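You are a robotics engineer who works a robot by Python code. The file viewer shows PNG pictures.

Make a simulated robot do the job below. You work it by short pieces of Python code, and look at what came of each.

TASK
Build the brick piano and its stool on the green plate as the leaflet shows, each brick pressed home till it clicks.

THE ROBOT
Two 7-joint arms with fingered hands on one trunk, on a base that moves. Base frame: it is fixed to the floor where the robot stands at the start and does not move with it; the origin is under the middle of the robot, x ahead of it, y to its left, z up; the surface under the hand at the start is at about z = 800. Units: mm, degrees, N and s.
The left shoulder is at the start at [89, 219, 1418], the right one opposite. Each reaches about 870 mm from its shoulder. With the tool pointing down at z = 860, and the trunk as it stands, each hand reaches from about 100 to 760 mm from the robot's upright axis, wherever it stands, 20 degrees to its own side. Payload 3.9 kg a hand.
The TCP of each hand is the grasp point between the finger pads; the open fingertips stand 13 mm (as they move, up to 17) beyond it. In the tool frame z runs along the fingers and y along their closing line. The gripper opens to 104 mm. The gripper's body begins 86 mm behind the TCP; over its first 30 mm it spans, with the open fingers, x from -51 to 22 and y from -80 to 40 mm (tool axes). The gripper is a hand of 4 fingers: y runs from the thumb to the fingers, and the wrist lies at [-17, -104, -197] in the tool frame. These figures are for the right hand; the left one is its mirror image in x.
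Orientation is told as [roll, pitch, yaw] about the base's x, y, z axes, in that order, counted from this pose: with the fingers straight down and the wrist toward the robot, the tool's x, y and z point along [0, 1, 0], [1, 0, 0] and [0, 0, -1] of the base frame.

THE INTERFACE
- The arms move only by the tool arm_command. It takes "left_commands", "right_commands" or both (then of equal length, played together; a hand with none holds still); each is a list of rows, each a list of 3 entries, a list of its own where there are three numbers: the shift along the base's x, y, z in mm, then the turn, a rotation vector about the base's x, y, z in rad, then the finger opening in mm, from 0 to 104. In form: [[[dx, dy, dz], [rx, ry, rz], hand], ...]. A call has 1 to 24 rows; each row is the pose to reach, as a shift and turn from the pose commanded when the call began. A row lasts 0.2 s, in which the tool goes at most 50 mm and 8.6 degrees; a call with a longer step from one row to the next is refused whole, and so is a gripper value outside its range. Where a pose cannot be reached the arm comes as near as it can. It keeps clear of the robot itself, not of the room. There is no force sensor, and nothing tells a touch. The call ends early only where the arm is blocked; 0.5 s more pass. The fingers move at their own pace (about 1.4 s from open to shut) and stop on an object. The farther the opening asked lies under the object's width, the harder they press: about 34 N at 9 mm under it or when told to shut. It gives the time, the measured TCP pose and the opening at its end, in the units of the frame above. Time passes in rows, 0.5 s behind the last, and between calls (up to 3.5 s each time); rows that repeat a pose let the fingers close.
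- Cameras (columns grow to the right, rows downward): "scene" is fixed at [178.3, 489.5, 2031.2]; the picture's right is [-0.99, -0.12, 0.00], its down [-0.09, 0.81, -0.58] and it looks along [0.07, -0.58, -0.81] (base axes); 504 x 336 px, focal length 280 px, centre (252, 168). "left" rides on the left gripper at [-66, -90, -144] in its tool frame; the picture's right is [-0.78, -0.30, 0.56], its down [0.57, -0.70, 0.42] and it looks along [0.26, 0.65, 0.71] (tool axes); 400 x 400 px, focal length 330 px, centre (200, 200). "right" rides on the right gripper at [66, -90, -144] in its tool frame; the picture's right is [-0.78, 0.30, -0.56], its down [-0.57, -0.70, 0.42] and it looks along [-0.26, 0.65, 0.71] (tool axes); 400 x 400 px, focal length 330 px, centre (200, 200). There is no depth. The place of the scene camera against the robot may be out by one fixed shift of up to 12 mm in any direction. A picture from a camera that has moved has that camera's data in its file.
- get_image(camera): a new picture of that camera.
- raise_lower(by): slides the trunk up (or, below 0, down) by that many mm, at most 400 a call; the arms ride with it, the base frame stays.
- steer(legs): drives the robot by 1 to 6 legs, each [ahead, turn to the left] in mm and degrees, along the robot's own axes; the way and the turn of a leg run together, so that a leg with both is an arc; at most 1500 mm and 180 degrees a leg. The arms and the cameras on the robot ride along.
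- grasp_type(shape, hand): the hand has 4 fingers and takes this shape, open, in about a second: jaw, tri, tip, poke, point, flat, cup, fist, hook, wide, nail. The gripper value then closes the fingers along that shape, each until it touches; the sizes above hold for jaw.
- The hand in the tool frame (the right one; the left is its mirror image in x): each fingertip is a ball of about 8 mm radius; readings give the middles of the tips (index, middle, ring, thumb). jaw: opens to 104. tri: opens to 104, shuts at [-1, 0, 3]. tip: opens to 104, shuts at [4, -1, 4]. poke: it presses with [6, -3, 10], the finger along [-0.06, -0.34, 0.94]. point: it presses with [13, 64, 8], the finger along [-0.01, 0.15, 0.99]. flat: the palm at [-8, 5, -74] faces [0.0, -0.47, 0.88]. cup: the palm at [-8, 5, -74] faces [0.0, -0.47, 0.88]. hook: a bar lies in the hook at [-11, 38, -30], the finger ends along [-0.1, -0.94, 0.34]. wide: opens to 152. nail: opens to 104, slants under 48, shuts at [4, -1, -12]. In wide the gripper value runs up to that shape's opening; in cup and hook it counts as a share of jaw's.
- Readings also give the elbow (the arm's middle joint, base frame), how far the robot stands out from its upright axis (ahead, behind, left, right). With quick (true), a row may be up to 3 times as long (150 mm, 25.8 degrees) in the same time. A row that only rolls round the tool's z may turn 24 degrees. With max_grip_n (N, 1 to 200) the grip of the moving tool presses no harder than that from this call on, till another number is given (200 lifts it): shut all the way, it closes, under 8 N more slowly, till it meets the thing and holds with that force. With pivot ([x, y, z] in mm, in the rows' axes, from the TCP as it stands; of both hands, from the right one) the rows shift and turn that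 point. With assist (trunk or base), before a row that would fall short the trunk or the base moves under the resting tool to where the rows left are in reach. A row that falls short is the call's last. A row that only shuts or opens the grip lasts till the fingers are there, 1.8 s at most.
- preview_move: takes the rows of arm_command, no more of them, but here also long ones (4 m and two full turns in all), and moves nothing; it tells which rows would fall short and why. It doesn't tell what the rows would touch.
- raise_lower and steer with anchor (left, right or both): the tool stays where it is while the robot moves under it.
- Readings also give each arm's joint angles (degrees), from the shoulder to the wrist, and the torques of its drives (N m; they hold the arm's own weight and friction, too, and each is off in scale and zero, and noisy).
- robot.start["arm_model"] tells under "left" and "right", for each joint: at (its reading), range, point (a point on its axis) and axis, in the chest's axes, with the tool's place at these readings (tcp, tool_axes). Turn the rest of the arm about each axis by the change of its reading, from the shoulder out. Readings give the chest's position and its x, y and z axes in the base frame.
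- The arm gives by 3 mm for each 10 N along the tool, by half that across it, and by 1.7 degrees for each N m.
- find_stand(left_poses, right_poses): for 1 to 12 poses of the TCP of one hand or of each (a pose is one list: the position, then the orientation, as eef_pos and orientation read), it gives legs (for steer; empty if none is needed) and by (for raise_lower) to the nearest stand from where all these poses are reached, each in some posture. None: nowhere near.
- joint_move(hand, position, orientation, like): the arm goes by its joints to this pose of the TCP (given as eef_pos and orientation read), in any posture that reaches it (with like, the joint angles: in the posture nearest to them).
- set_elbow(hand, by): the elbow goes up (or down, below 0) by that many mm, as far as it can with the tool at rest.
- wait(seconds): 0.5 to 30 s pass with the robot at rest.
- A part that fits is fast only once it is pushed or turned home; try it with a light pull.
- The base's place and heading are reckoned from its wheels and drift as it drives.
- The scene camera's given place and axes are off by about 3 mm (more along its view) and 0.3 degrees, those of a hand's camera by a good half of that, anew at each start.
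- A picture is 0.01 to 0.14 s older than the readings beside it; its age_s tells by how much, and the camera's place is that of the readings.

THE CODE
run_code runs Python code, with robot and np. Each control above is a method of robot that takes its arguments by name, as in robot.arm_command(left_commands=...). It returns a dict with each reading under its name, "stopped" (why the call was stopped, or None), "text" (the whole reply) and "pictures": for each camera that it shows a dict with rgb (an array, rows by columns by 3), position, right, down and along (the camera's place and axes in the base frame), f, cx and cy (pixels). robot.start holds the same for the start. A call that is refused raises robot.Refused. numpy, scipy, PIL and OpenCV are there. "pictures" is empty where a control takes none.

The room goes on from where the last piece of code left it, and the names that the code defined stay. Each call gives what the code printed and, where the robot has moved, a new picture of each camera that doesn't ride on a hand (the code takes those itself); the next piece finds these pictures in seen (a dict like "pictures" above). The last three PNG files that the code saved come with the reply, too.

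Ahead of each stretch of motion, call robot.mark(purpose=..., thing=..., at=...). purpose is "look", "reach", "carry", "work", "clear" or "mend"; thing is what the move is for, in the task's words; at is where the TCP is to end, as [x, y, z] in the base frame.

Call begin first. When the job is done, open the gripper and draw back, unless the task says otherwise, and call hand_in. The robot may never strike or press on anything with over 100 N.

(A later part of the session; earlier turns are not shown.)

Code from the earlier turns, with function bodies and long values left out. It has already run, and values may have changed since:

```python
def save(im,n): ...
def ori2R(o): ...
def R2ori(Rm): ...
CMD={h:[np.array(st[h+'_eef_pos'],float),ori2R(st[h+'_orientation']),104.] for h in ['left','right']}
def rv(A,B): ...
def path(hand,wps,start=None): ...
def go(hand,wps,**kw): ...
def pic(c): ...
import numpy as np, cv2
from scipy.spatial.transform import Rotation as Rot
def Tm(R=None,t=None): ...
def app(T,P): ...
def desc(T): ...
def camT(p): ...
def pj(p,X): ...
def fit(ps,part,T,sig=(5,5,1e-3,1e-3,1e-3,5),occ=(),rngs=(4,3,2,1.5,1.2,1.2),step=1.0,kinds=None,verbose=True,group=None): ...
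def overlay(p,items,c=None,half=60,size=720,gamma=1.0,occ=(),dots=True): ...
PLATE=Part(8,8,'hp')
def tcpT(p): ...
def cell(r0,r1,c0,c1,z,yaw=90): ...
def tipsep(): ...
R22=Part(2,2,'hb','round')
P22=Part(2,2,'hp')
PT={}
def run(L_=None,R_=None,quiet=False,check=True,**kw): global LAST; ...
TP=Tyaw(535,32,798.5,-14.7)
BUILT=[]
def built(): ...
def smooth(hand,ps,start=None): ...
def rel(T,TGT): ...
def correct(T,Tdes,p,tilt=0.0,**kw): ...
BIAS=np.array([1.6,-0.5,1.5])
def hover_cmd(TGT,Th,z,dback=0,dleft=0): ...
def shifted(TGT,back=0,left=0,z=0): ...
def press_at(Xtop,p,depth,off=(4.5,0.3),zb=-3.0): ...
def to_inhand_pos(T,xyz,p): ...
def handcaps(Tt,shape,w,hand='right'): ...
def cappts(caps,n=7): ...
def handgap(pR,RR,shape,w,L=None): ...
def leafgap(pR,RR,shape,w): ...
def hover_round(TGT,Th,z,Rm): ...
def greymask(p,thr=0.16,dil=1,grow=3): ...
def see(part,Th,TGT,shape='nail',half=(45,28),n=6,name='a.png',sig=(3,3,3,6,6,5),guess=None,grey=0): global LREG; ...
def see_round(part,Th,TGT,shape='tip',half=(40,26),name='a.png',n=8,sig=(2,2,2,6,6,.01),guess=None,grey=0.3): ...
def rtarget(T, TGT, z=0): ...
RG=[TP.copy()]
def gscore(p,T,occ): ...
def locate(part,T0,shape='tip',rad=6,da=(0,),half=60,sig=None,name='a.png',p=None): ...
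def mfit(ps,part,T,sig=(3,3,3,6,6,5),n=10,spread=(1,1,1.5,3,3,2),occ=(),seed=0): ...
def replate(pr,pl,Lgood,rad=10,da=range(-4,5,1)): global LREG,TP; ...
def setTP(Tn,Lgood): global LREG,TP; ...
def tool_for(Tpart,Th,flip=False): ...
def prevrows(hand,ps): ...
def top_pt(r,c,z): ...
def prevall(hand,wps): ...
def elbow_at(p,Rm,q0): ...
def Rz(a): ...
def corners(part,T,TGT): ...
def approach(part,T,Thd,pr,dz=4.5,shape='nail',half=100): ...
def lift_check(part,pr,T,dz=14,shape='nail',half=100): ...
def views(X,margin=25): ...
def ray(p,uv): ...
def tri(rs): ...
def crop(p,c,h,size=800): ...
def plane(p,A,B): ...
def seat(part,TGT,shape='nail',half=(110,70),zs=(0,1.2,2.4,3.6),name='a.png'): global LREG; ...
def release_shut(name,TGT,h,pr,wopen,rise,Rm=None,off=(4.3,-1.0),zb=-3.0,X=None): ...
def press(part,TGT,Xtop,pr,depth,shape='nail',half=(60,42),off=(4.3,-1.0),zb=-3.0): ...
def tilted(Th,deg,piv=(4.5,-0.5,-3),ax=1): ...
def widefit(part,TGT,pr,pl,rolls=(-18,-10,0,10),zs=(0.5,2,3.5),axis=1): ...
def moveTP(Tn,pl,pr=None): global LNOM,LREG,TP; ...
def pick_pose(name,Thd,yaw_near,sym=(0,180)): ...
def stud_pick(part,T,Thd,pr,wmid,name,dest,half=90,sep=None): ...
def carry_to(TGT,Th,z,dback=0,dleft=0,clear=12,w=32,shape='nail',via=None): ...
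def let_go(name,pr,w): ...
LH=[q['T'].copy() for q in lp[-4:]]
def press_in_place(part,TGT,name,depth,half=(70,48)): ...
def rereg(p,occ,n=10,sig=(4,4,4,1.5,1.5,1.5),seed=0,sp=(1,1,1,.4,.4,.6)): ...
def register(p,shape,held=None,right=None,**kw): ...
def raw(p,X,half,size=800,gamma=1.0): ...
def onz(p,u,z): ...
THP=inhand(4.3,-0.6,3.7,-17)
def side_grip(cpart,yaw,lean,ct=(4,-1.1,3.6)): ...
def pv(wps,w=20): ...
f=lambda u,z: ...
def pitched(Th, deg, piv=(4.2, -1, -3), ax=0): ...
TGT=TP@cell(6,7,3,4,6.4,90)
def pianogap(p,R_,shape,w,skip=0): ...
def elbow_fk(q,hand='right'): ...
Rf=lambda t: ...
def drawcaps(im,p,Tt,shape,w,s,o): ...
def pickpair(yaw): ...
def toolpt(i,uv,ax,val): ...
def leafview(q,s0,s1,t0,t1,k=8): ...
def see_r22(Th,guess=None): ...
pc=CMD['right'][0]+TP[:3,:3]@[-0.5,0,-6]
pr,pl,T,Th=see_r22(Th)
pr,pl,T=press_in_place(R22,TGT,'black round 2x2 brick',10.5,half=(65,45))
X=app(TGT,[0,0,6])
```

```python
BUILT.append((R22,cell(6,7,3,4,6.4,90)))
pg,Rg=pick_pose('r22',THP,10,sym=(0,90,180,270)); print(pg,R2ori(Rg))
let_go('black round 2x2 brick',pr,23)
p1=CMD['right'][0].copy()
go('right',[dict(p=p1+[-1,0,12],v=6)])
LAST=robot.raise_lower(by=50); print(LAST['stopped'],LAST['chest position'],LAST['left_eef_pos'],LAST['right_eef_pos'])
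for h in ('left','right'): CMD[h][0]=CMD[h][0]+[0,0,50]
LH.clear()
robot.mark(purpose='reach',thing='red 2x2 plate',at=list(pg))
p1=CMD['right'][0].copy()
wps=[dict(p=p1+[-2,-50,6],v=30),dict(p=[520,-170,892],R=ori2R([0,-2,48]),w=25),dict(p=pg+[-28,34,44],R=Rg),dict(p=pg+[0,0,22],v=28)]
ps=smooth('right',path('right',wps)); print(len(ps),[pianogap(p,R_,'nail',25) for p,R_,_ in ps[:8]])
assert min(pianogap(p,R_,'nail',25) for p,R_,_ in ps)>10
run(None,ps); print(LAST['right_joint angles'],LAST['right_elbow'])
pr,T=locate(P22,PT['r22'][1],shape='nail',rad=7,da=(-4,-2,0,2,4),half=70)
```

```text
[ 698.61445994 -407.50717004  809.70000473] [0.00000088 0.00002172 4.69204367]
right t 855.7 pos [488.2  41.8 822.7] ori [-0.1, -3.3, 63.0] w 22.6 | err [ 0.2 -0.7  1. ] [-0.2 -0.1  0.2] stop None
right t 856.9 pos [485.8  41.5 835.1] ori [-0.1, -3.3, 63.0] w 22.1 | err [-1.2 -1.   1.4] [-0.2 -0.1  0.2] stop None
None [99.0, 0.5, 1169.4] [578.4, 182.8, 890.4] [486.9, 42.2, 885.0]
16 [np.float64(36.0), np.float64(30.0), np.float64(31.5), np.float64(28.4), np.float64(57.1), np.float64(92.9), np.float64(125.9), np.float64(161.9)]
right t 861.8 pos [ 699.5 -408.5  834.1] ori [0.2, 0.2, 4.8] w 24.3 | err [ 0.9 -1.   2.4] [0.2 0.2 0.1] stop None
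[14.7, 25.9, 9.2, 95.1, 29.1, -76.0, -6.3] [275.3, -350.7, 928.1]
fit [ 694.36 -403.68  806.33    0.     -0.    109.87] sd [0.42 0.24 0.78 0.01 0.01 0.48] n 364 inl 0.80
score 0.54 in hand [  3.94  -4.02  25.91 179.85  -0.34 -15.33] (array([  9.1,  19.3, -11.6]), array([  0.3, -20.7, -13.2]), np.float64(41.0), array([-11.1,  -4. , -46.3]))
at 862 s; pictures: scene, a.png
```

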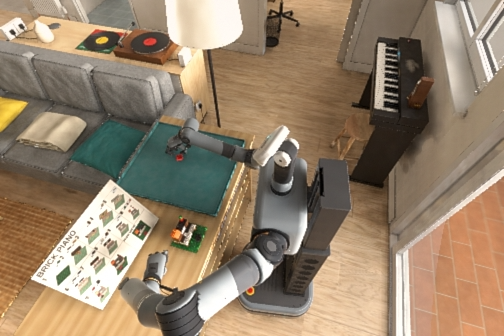

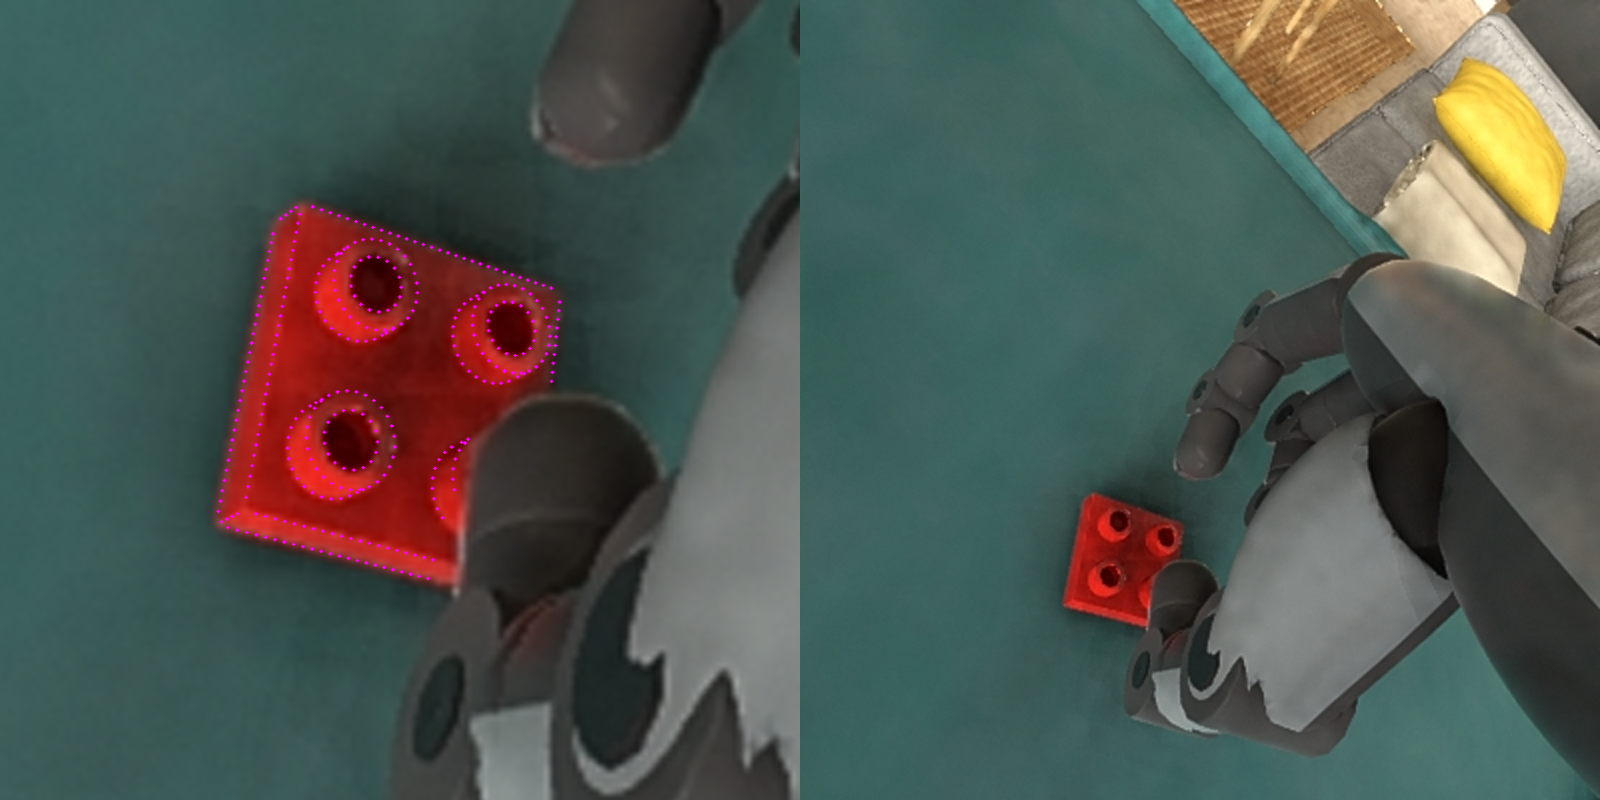

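```python
TGT=TP@cell(6,7,3,4,25.6,180)
Thd=pitched(THP,-2.5,ax=0); print(R2ori(tool_for(TGT,Thd)[1]))
T[2,3]=805.8
pr,T,Th=stud_pick(P22,T,Thd,pr,21.5,'red 2x2 plate',TGT,half=70,sep=32)
print(desc(Thd))
```

```text
[ 0.73135375 -2.390697   62.98473952]
right t 864.9 pos [ 693.8 -409.3  812.8] ori [0.2, -2.2, 3.1] w 24.3 | err [-1.3 -1.3 -0.2] [-0.3  0.4  0.1] stop None
fit [ 694.19 -403.32  805.29    0.     -0.    110.01] sd [0.48 0.26 0.68 0.01 0.01 0.5 ] n 377 inl 0.73
score 0.52 in hand [   4.4     0.57    6.25 -177.76    0.35  -16.87] (array([  9.1,  19.3, -11.6]), array([  0.3, -20.7, -13.2]), np.float64(41.0), array([-11.1,  -4. , -46.3]))
right t 867.7 pos [ 695.6 -408.9  810.4] ori [0.2, -2.2, 3.1] w 14.9 | err [-1.  -1.2  0.1] [-0.3  0.4  0.1] stop None
fit [ 693.35 -406.46  805.8    -0.54   -0.39  112.93] sd [0.68 0.36 0.87 0.86 1.   0.65] n 289 inl 0.83
score 0.56 in hand [   2.77   -1.62    3.98 -178.36    0.98  -19.73] (array([  8.4,  13.4, -12.3]), array([ -0.4, -18.1, -13. ]), np.float64(32.7), array([-11. ,  -3.3, -53.3]))
right t 868.7 pos [ 695.7 -408.2  824.1] ori [0.2, -2.2, 3.1] w 13.4 | err [-0.9 -0.5  1.8] [-0.3  0.4  0.1] stop None
fit [ 692.9  -405.76  816.99   -0.81   -1.12  113.18] sd [0.78 0.4  1.   0.93 1.11 0.65] n 291 inl 0.85
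score 0.58 in hand [   2.9    -2.21    4.38 -178.62    1.65  -20.  ] (array([  8.4,  13.4, -12.3]), array([ -0.4, -18.1, -13. ]), np.float64(32.7), array([-10.6,  -3.4, -56.4]))
[   4.21   -0.88    3.71 -177.5     0.    -17.  ]
at 869 s; pictures: scene, a.png
```

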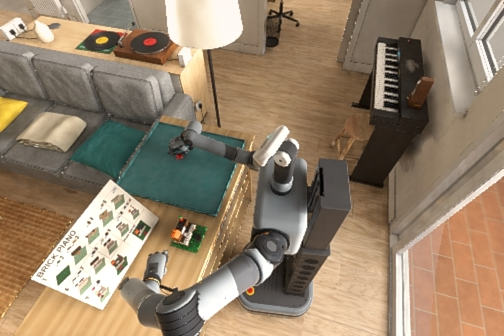

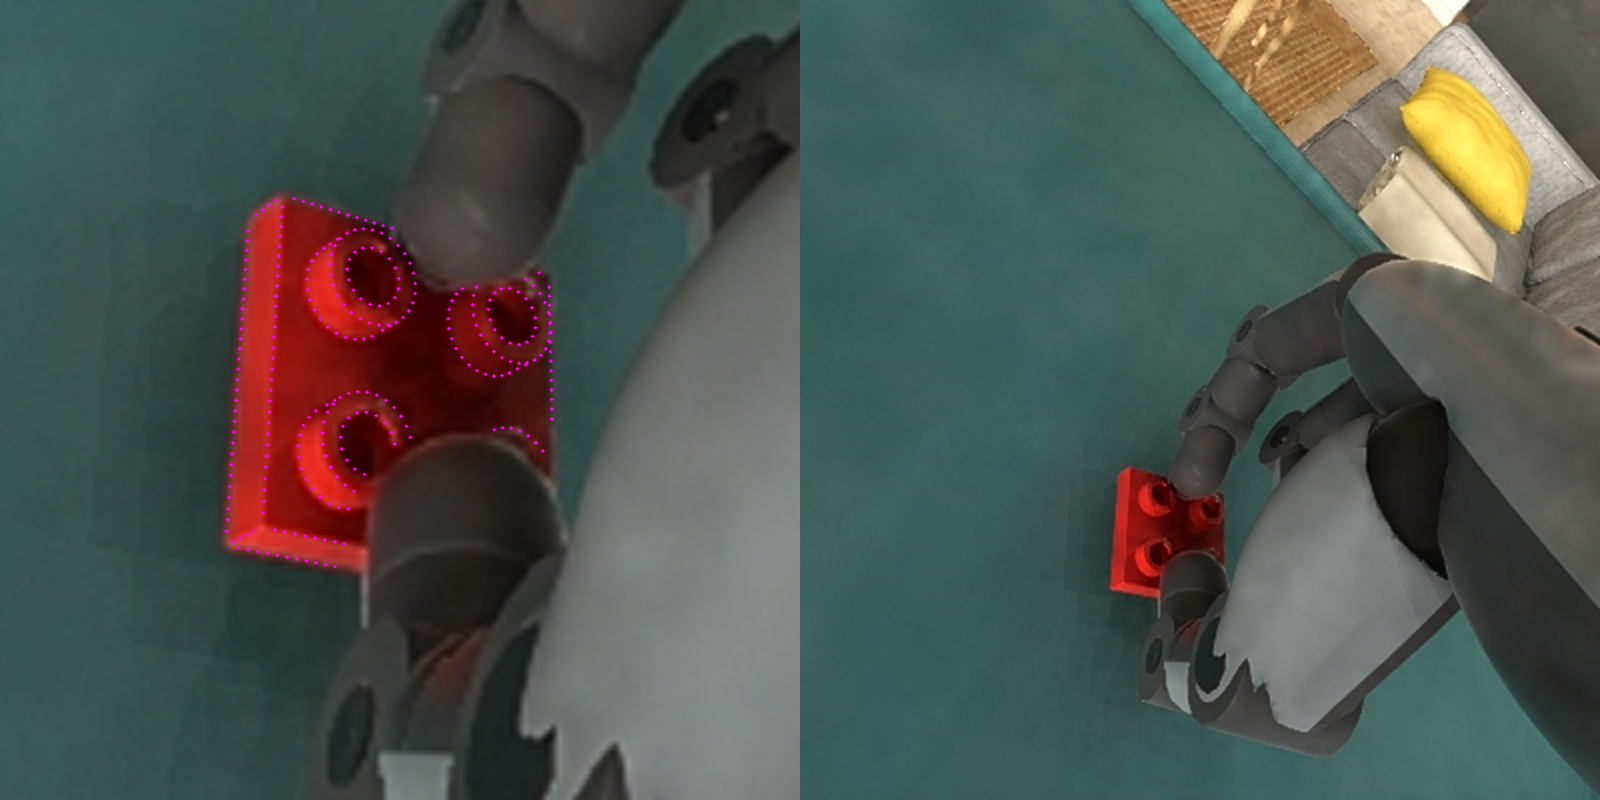

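```python
B2=np.array([1.0,0,0.5])
ph,Rh=hover_cmd(TGT,Th,13,0,0); ph=ph-BIAS+B2; p0,Rc0,_=CMD['right']; p0=p0.copy()
a=rv(Rc0,Rh); print(np.degrees(a),ph,R2ori(Rh))
Rf=lambda t: Rot.from_rotvec(a*t).as_matrix()@Rc0
wps=[dict(p=p0+[-10,12,20],v=20),dict(p=[580,-235,880],R=Rf(.6),v=38),dict(p=[502,-105,876],R=Rh,v=36),dict(p=ph+[-8,-40,22],v=34),dict(p=ph+[-1,-6,10],v=24),dict(p=ph)]
ps=smooth('right',path('right',wps))
gaps=[float(pianogap(p,R_,'nail',16,skip=1)) for p,R_,_ in ps[-10:]]
print(len(ps),min(handgap(p,R_,'nail',16)[0] for p,R_,_ in ps),gaps)
assert min(gaps)>4
run(None,ps); print(tipsep(),LAST['right_joint angles'],LAST['right_elbow'])
pr,pl,T,Th=see(P22,Th,TGT,half=(65,45),n=8,grey=0.25); print(pr['gs'],pl['gs'])
```

```text
[-1.76090175 -0.14268619 56.92567791] [486.59976503  43.91137097 842.10104919] [-1.07651218 -1.85994727 59.99712661]
21 72.3 [57.2, 38.3, 27.6, 23.5, 20.5, 24.7, 19.8, 11.8, 7.3, 6.2]
right t 875.5 pos [486.7  43.7 842.7] ori [-1.2, -1.5, 59.9] w 13.3 | err [ 0.1 -0.2  0.6] [-0.4  0.1 -0.1] stop None
(array([  8.3,  12.7, -10.4]), array([  0. , -17.6, -13.3]), np.float64(31.5), array([-11.8,  -3.3, -53.5])) [3.5, 12.5, -45.4, 129.2, 16.3, -83.4, -6.0] [205.2, -263.4, 886.2]
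reg right [1.26, 1.16, 1.13, 1.28, 1.47] [532.56  35.33 796.14  -0.22   0.5   -9.83]
right [1.8, 1.8, 1.8, 1.76, 1.76, 1.76, 1.76, 0.94] [528.3   35.52 800.1    0.26   0.49  -9.79]
score 0.90 fit [480.29  44.92 837.42   0.37  -1.22 167.17] sd [0.15 0.17 0.17 0.74 0.67 0.5 ] n 542 inl 0.71
in hand [   3.9    -2.18    4.7  -178.49    3.73  -17.42] cmd-act [ 2.1 -0.9 -0.2]
off target: back -2.05 left 1.04 up 13.32 | rot about back -0.3 left 1.2 up -2.8
1.8018338496885178 1.9333037283646795
at 878 s; pictures: scene, a.png
```

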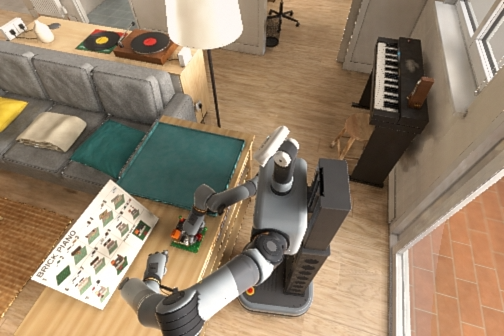

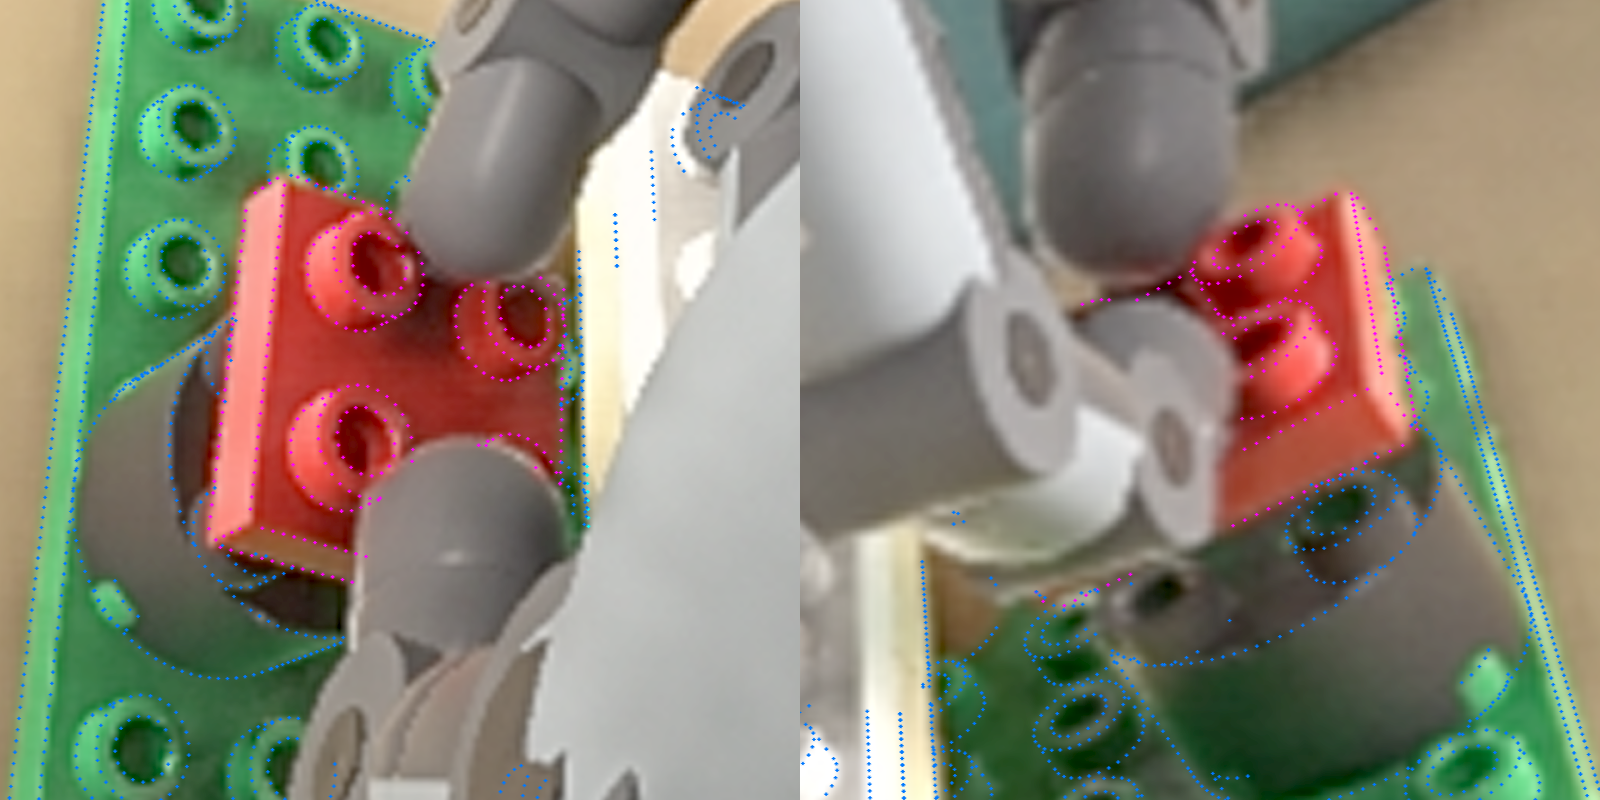

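```python
RG.append(TP@np.linalg.inv(pr['T']@np.linalg.inv(pr['T0']))) if False else None
RG.append(np.linalg.inv(pr['T']@np.linalg.inv(pr['T0']))@TP); print(desc(RG[-1]))
go('right',[correct(T,shifted(TGT,-0.3,0.2,5.6),pr,tilt=0.7,n=2)])
pr,pl,T,Th=see(P22,Th,TGT,half=(65,45),n=8,grey=0.25); print(pr['gs'],pl['gs'])
```

```text
[531.48  35.64 797.75   0.04   1.    -9.62]
right t 880.5 pos [487.7  43.6 836.1] ori [-1.9, -2.2, 62.8] w 13.3 | err [-0.4  0.6  1.7] [-0.2 -0.  -0.1] stop None
score 0.96 fit [480.82  44.36 830.37  -0.08  -0.9  170.12] sd [0.14 0.18 0.18 0.77 0.61 0.49] n 546 inl 0.76
in hand [   3.89   -1.97    5.08 -178.65    4.26  -17.64] cmd-act [ 3.2 -1.3 -1.3]
off target: back -1.43 left 0.59 up 6.27 | rot about back 0.1 left 0.9 up 0.1
1.74505014738598 1.9279638866904663
at 883 s; pictures: scene, a.png
```

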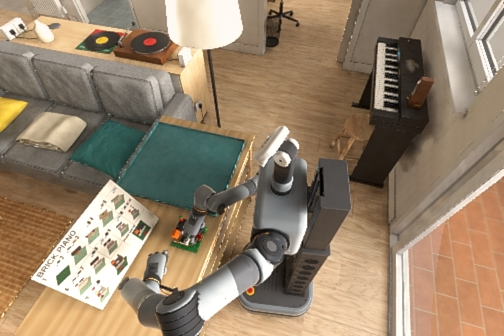

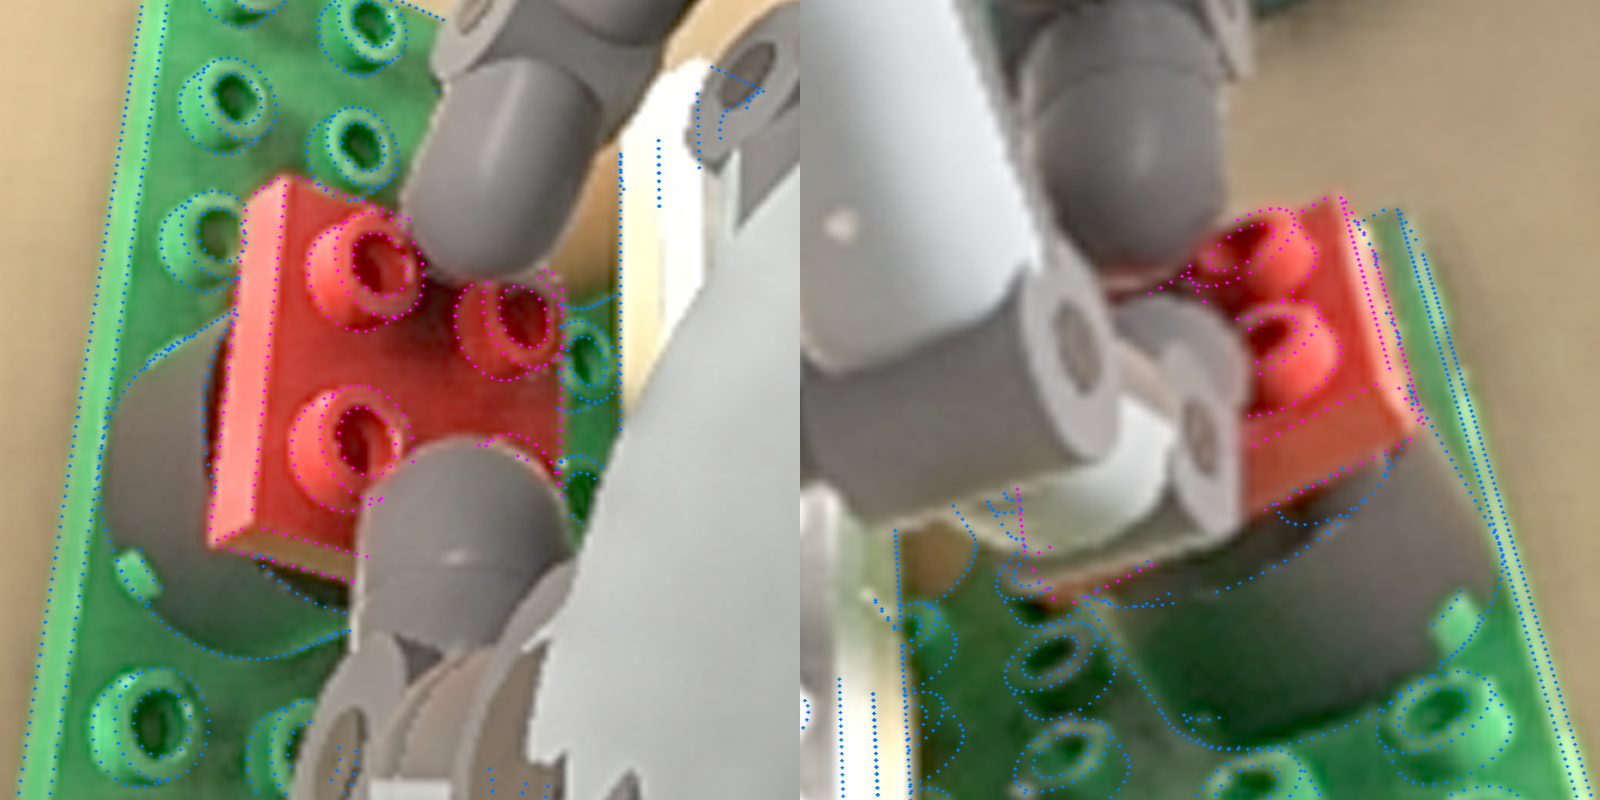

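```python
go('right',[correct(T,shifted(TGT,-0.2,0.15,5.2),pr),correct(T,shifted(TGT,-0.2,0.15,2.6),pr)])
pr,pl,T,Th=see(P22,Th,TGT,half=(65,45),n=8,grey=0.25); print(pr['gs'],pl['gs'])
```

```text
right t 885.3 pos [489.   43.2 833.2] ori [-1.9, -2.2, 62.8] w 13.4 | err [-0.2  0.9  2.4] [-0.2 -0.   0.1] stop None
score 0.98 fit [481.86  43.83 827.38  -0.5   -1.16 170.5 ] sd [0.15 0.19 0.18 0.82 0.63 0.52] n 525 inl 0.70
in hand [   3.93   -2.08    4.81 -178.99    4.37  -17.9 ] cmd-act [ 3.2 -1.5 -1.7]
off target: back -0.31 left 0.24 up 3.28 | rot about back 0.5 left 1.2 up 0.5
1.7183316732548841 1.9323856266994264
at 887 s; pictures: scene, a.png
```

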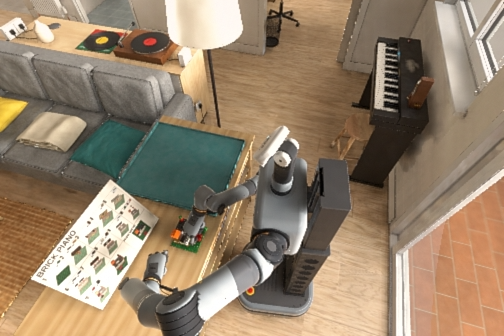

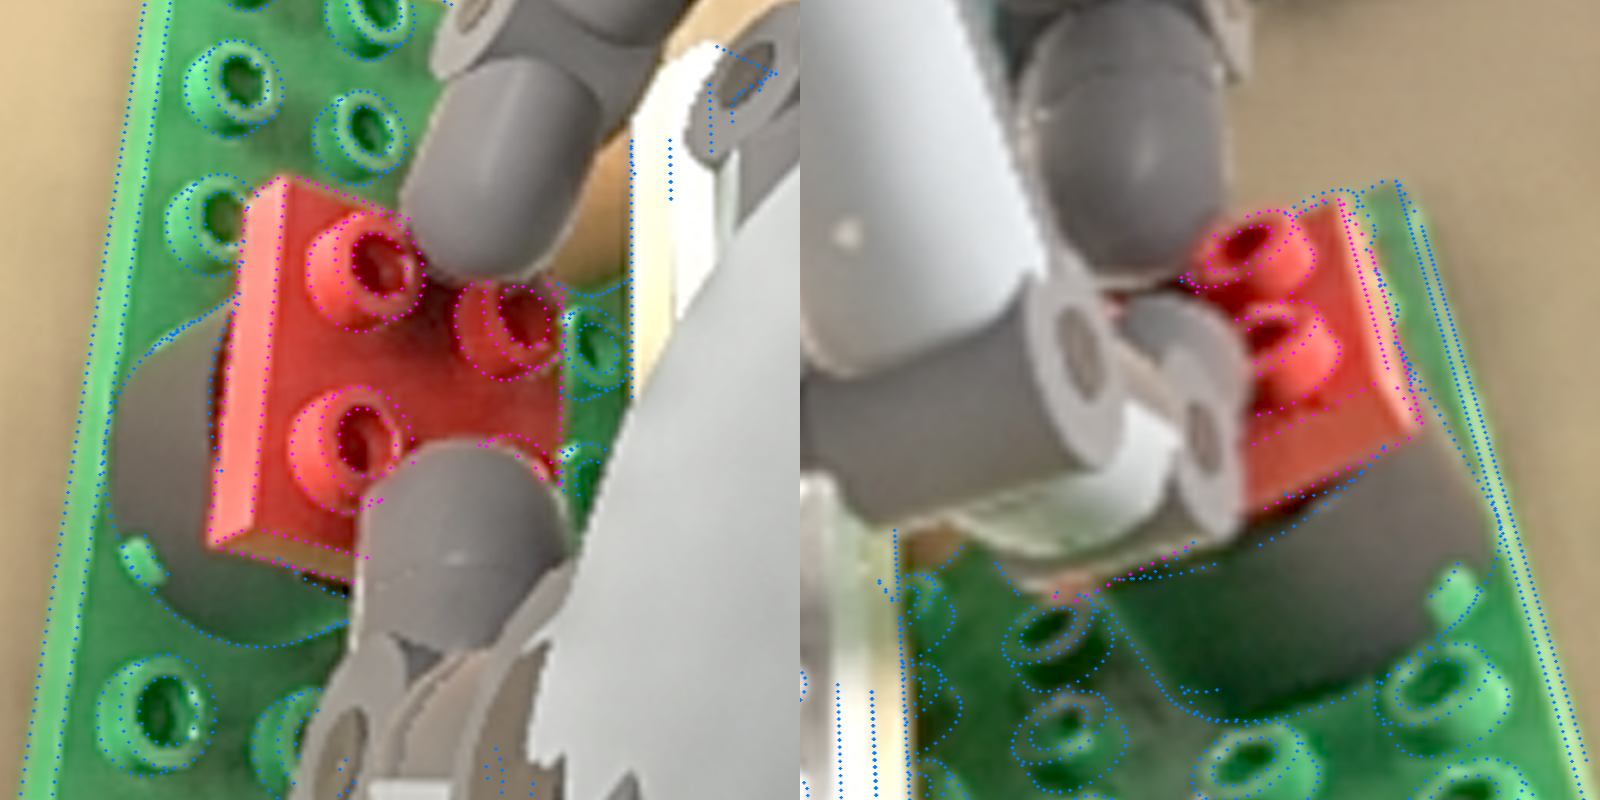

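```python
pr,pl,T=press_in_place(P22,TGT,'red 2x2 plate',17,half=(65,45))
X=app(TGT,[0,0,0])
save(np.hstack([raw(pr,X,55,gamma=.7),raw(pl,X,42,gamma=.7)]),'b.png')
```

```text
right t 889.0 pos [488.7  42.8 827.9] ori [-2.1, -2.7, 62.5] w 17.6 | err [-0.5  0.5 14.1] [ 0.2 -0.4 -0.2] stop None
score 1.05 reg 1.73 1.93 tool [485.71  43.51 826.72 177.3    2.72 152.07] cmd-act [  3.5  -1.2 -12.9]
off target: back -0.19 left 0.14 up -0.31 | rot about back 0.1 left 0.6 up 0.1
(array([  7.3,  14.1, -13. ]), array([  0.5, -18. , -14.4]), np.float64(32.8), array([-10.8,  -2.8, -56.8])) [([-64.0, -16.0], -0.16), ([-64.0, 16.0], -0.13), ([-32.0, -16.0], -0.5), ([-32.0, 16.0], -0.46)]
at 889 s; pictures: scene, a.png, b.png
```

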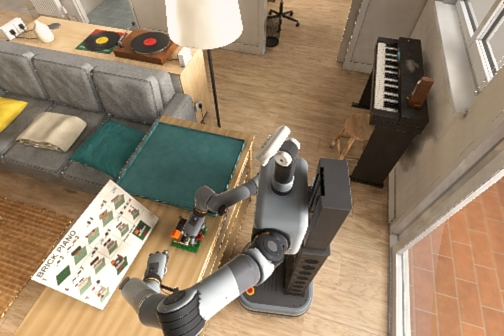

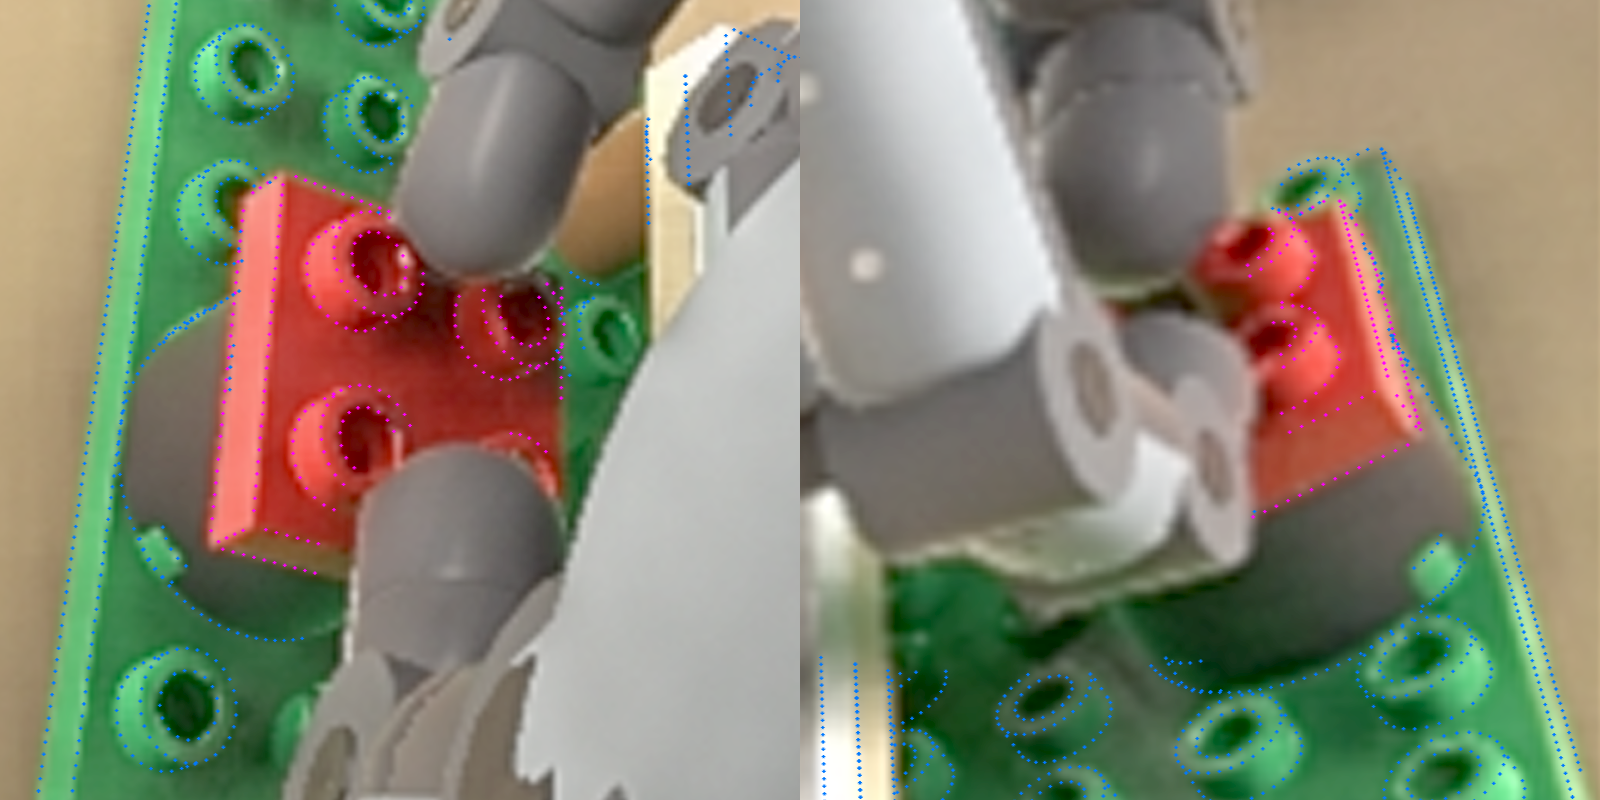

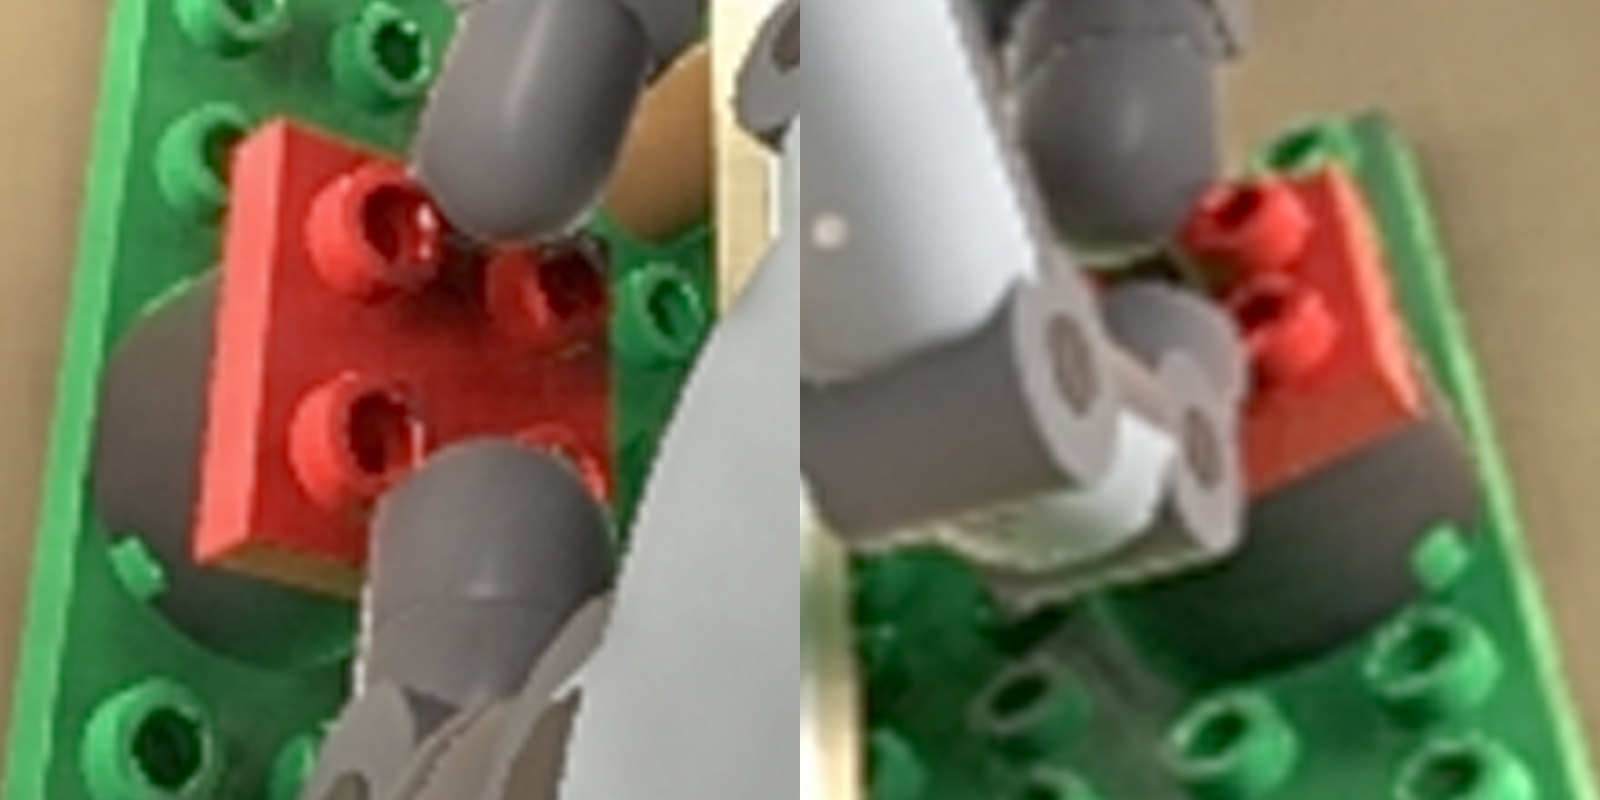

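```python
BUILT.append((P22,cell(6,7,3,4,25.6,180)))
def camproj(p,R_,X):
    Ct=np.linalg.inv(tcpT(pr))@camT(pr); C=Tm(R_,p)@Ct; Y=(X-C[:3,3])@C[:3,:3]; return (200+330*Y[:2]/Y[2]).round()
pe=np.array([520,-140,905.]); Re=ori2R([0,-8,66])
print([camproj(pe,Re,top_pt(*c)).tolist() for c in ((7.5,-.5,0),(7.5,7.5,0),(-.5,7.5,0),(1,1,100),(1,6,106),(6.5,3.5,32))])
let_go('red 2x2 plate',pr,23)
p1=CMD['right'][0].copy()
robot.mark(purpose='clear',thing='brick piano and stool',at=list(pe))
wps=[dict(p=p1+[-1,0,12],v=6),dict(p=p1+[-5,-6,48],v=20),dict(p=[490,-60,900],w=50,v=34),dict(p=pe,R=Re,w=90,v=34)]
ps=smooth('right',path('right',wps)); print([float(pianogap(p,R_,'nail',w,skip=2)) for p,R_,w in ps])
run(None,ps); print(LAST['right_elbow'])
pr=pic('right'); pl=pic('left'); register(pr,'tip'); register(pl,'tip',right=pr)
save(np.hstack([cv2.resize(p['rgb'],(800,800),interpolation=cv2.INTER_CUBIC) for p in (pr,pl)]),'a.png')
X=top_pt(3.5,3.5,45)
save(np.hstack([raw(pr,X,105,gamma=.75),raw(pl,X,120,gamma=.75)]),'b.png')
```

```text
[[82.0, 90.0], [43.0, 171.0], [170.0, 226.0], [211.0, 88.0], [216.0, 133.0], [93.0, 111.0]]
right t 890.6 pos [488.6  43.6 830. ] ori [-1.9, -2.1, 62.8] w 23.0 | err [-0.6  1.3  2.1] [-0.3  0.   0.1] stop None
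[2.4, 3.8, 7.3, 14.8, 23.5, 31.5, 31.1, 36.1, 38.1, 44.3, 54.3, 58.9]
right t 893.7 pos [ 519.1 -140.1  905.9] ori [-0.1, -7.9, 66.2] w 88.7 | err [-0.9 -0.1  0.9] [-0.1 -0.1  0.2] stop None
[191.9, -318.7, 896.4]
reg right [1.98, 2.05, 0.96] [532.58  37.42 799.17  -0.05   0.48  -7.93]
reg left [1.95] [528.7   35.83 798.73  -0.01   0.    -8.71]
at 894 s; pictures: scene, a.png, b.png
```

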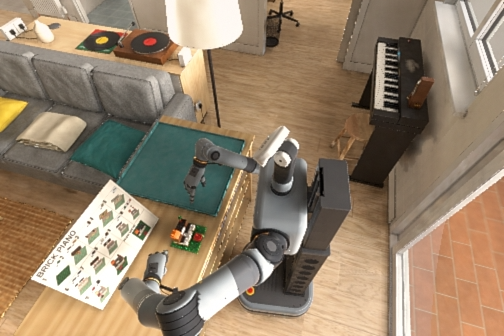

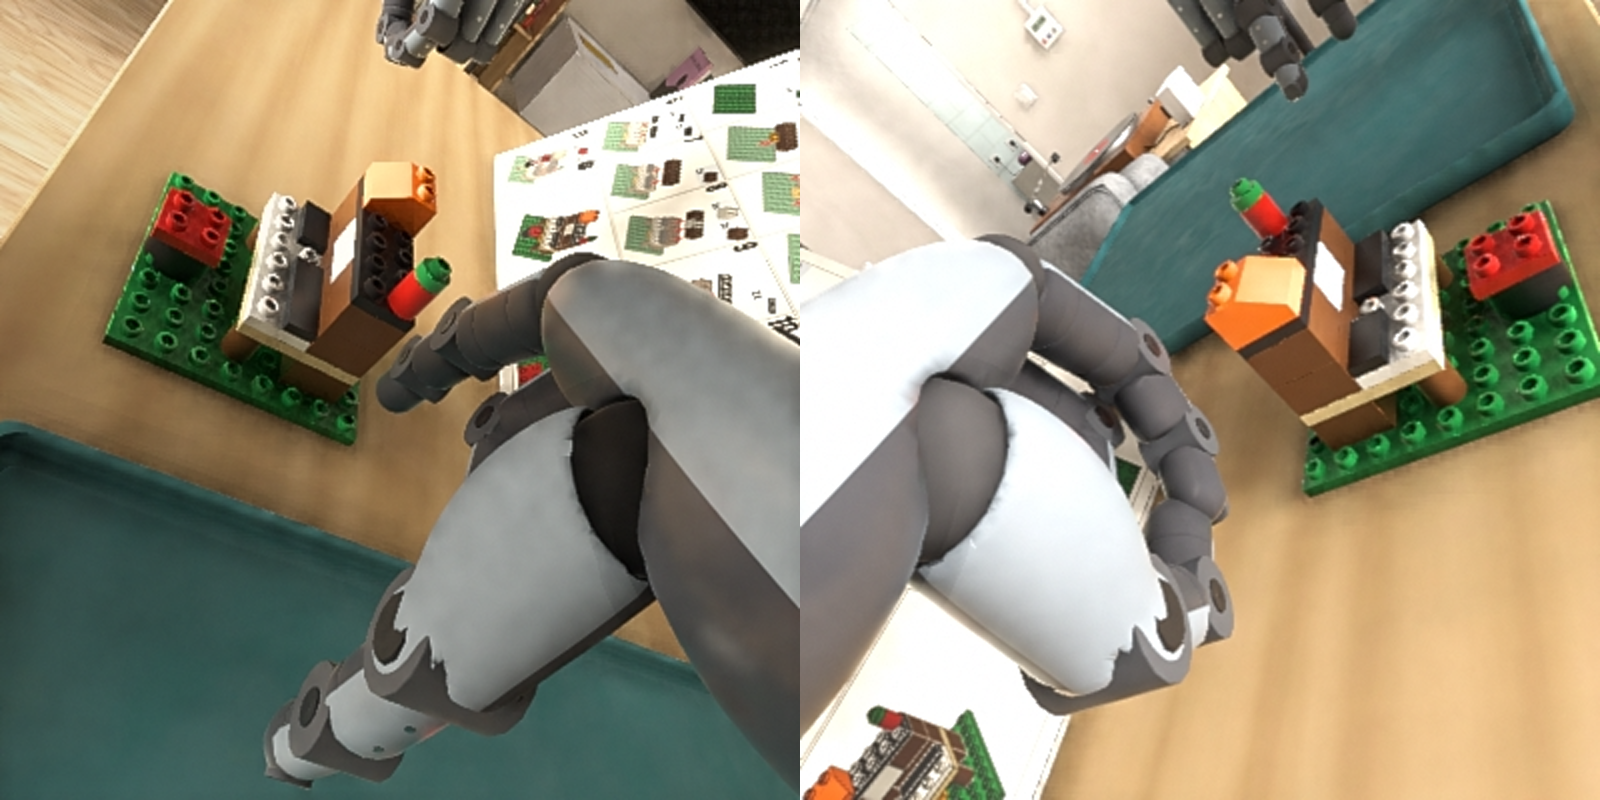

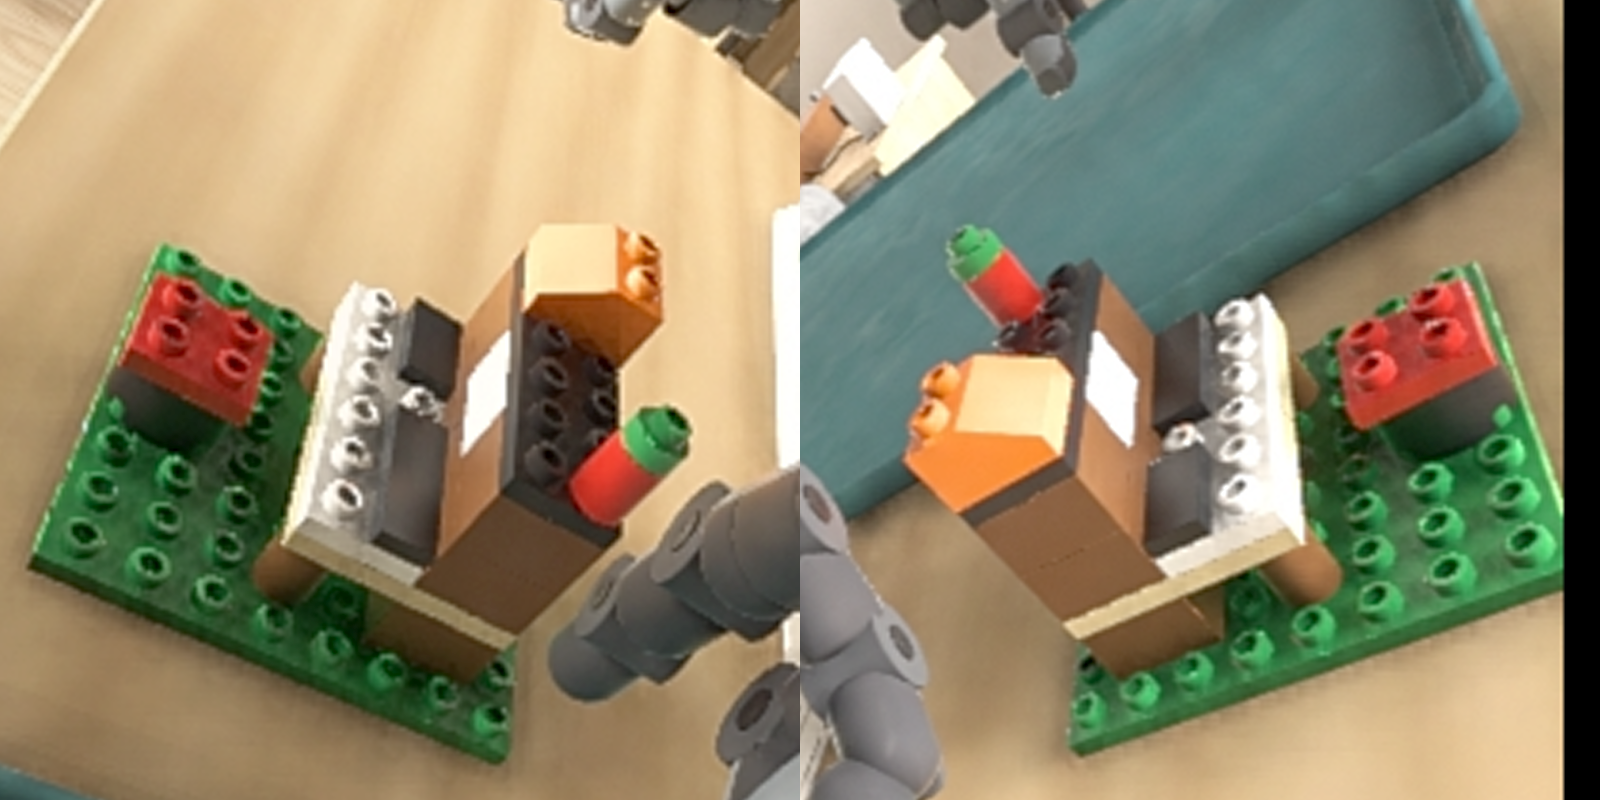

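```python
names=['yellow 1x2','brown 2x6','leg L','leg R','tan L','tan R','white 2x6','tile 1x2','tile 1x3','2x3 L','2x3 R','2x2 R','white 2x2','2x2 L','black 2x6','slope','red round','green round','stool base','stool seat']
B=built()
for i,(nm,(part,T0)) in enumerate(zip(names,B)):
    try:
        occ=B[:i]+B[i+1:]+[(PLATE,TP)]
        T1=fit([pr,pl],part,T0,sig=(.3,.3,3,2,2,.3),rngs=(2,1.5,1.2),occ=occ,verbose=False)
        print(nm.ljust(12),end=' '); rel(T1,T0)
    except Exception as e: print(nm,'not visible')
X=top_pt(3.5,3.5,45)
save(np.hstack([overlay(pr,B+[(PLATE,TP)],c=pj(pr,X)+[0,15],half=92,size=900,gamma=.75),overlay(pl,B+[(PLATE,TP)],c=pj(pl,X)+[0,15],half=108,size=900,gamma=.75)]),'a.png')
```

```text
yellow 1x2 not visible
brown 2x6    off target: back 0.03 left -0.02 up -0.07 | rot about back 0.0 left 0.0 up 0.0
leg L        off target: back -0.02 left 0.04 up 0.08 | rot about back -0.5 left -0.4 up -0.0
leg R        off target: back -0.05 left -0.05 up 0.04 | rot about back 0.4 left -0.5 up -0.0
tan L        off target: back 0.04 left 0.01 up -0.25 | rot about back 0.8 left -0.2 up 0.0
tan R        off target: back -0.05 left 0.00 up -0.05 | rot about back -0.2 left 0.1 up -0.0
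white 2x6    off target: back 0.15 left 0.04 up 0.24 | rot about back 0.1 left 0.2 up -0.1
tile 1x2     off target: back 0.02 left -0.07 up -0.10 | rot about back -0.1 left 0.8 up -0.0
tile 1x3     off target: back -0.02 left 0.01 up -0.15 | rot about back -0.3 left 0.6 up 0.1
2x3 L        off target: back -0.03 left -0.06 up -0.03 | rot about back 1.0 left 0.3 up -0.0
2x3 R        off target: back -0.07 left 0.05 up -0.05 | rot about back -0.4 left 0.0 up 0.0
2x2 R        off target: back 0.10 left -0.07 up 0.44 | rot about back 0.4 left -0.3 up 0.0
white 2x2    off target: back 0.00 left 0.01 up -0.46 | rot about back 0.2 left 1.2 up -0.0
2x2 L        off target: back 0.11 left 0.01 up 0.29 | rot about back 0.2 left -0.2 up -0.1
black 2x6    off target: back -0.01 left 0.12 up 0.06 | rot about back 0.0 left 0.0 up 0.1
slope        off target: back -0.15 left 0.02 up 0.10 | rot about back -0.2 left -0.0 up -0.0
red round    off target: back -0.14 left 0.02 up 0.31 | rot about back -0.0 left -1.0 up 0.0
green round  off target: back 0.10 left 0.01 up 0.06 | rot about back -0.2 left -0.0 up 0.0
stool base   off target: back 0.06 left -0.03 up -0.19 | rot about back -0.0 left 0.1 up -0.0
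stool seat   off target: back 0.20 left 0.01 up -0.06 | rot about back 0.1 left 0.1 up -0.0
at 894 s; pictures: a.png
```

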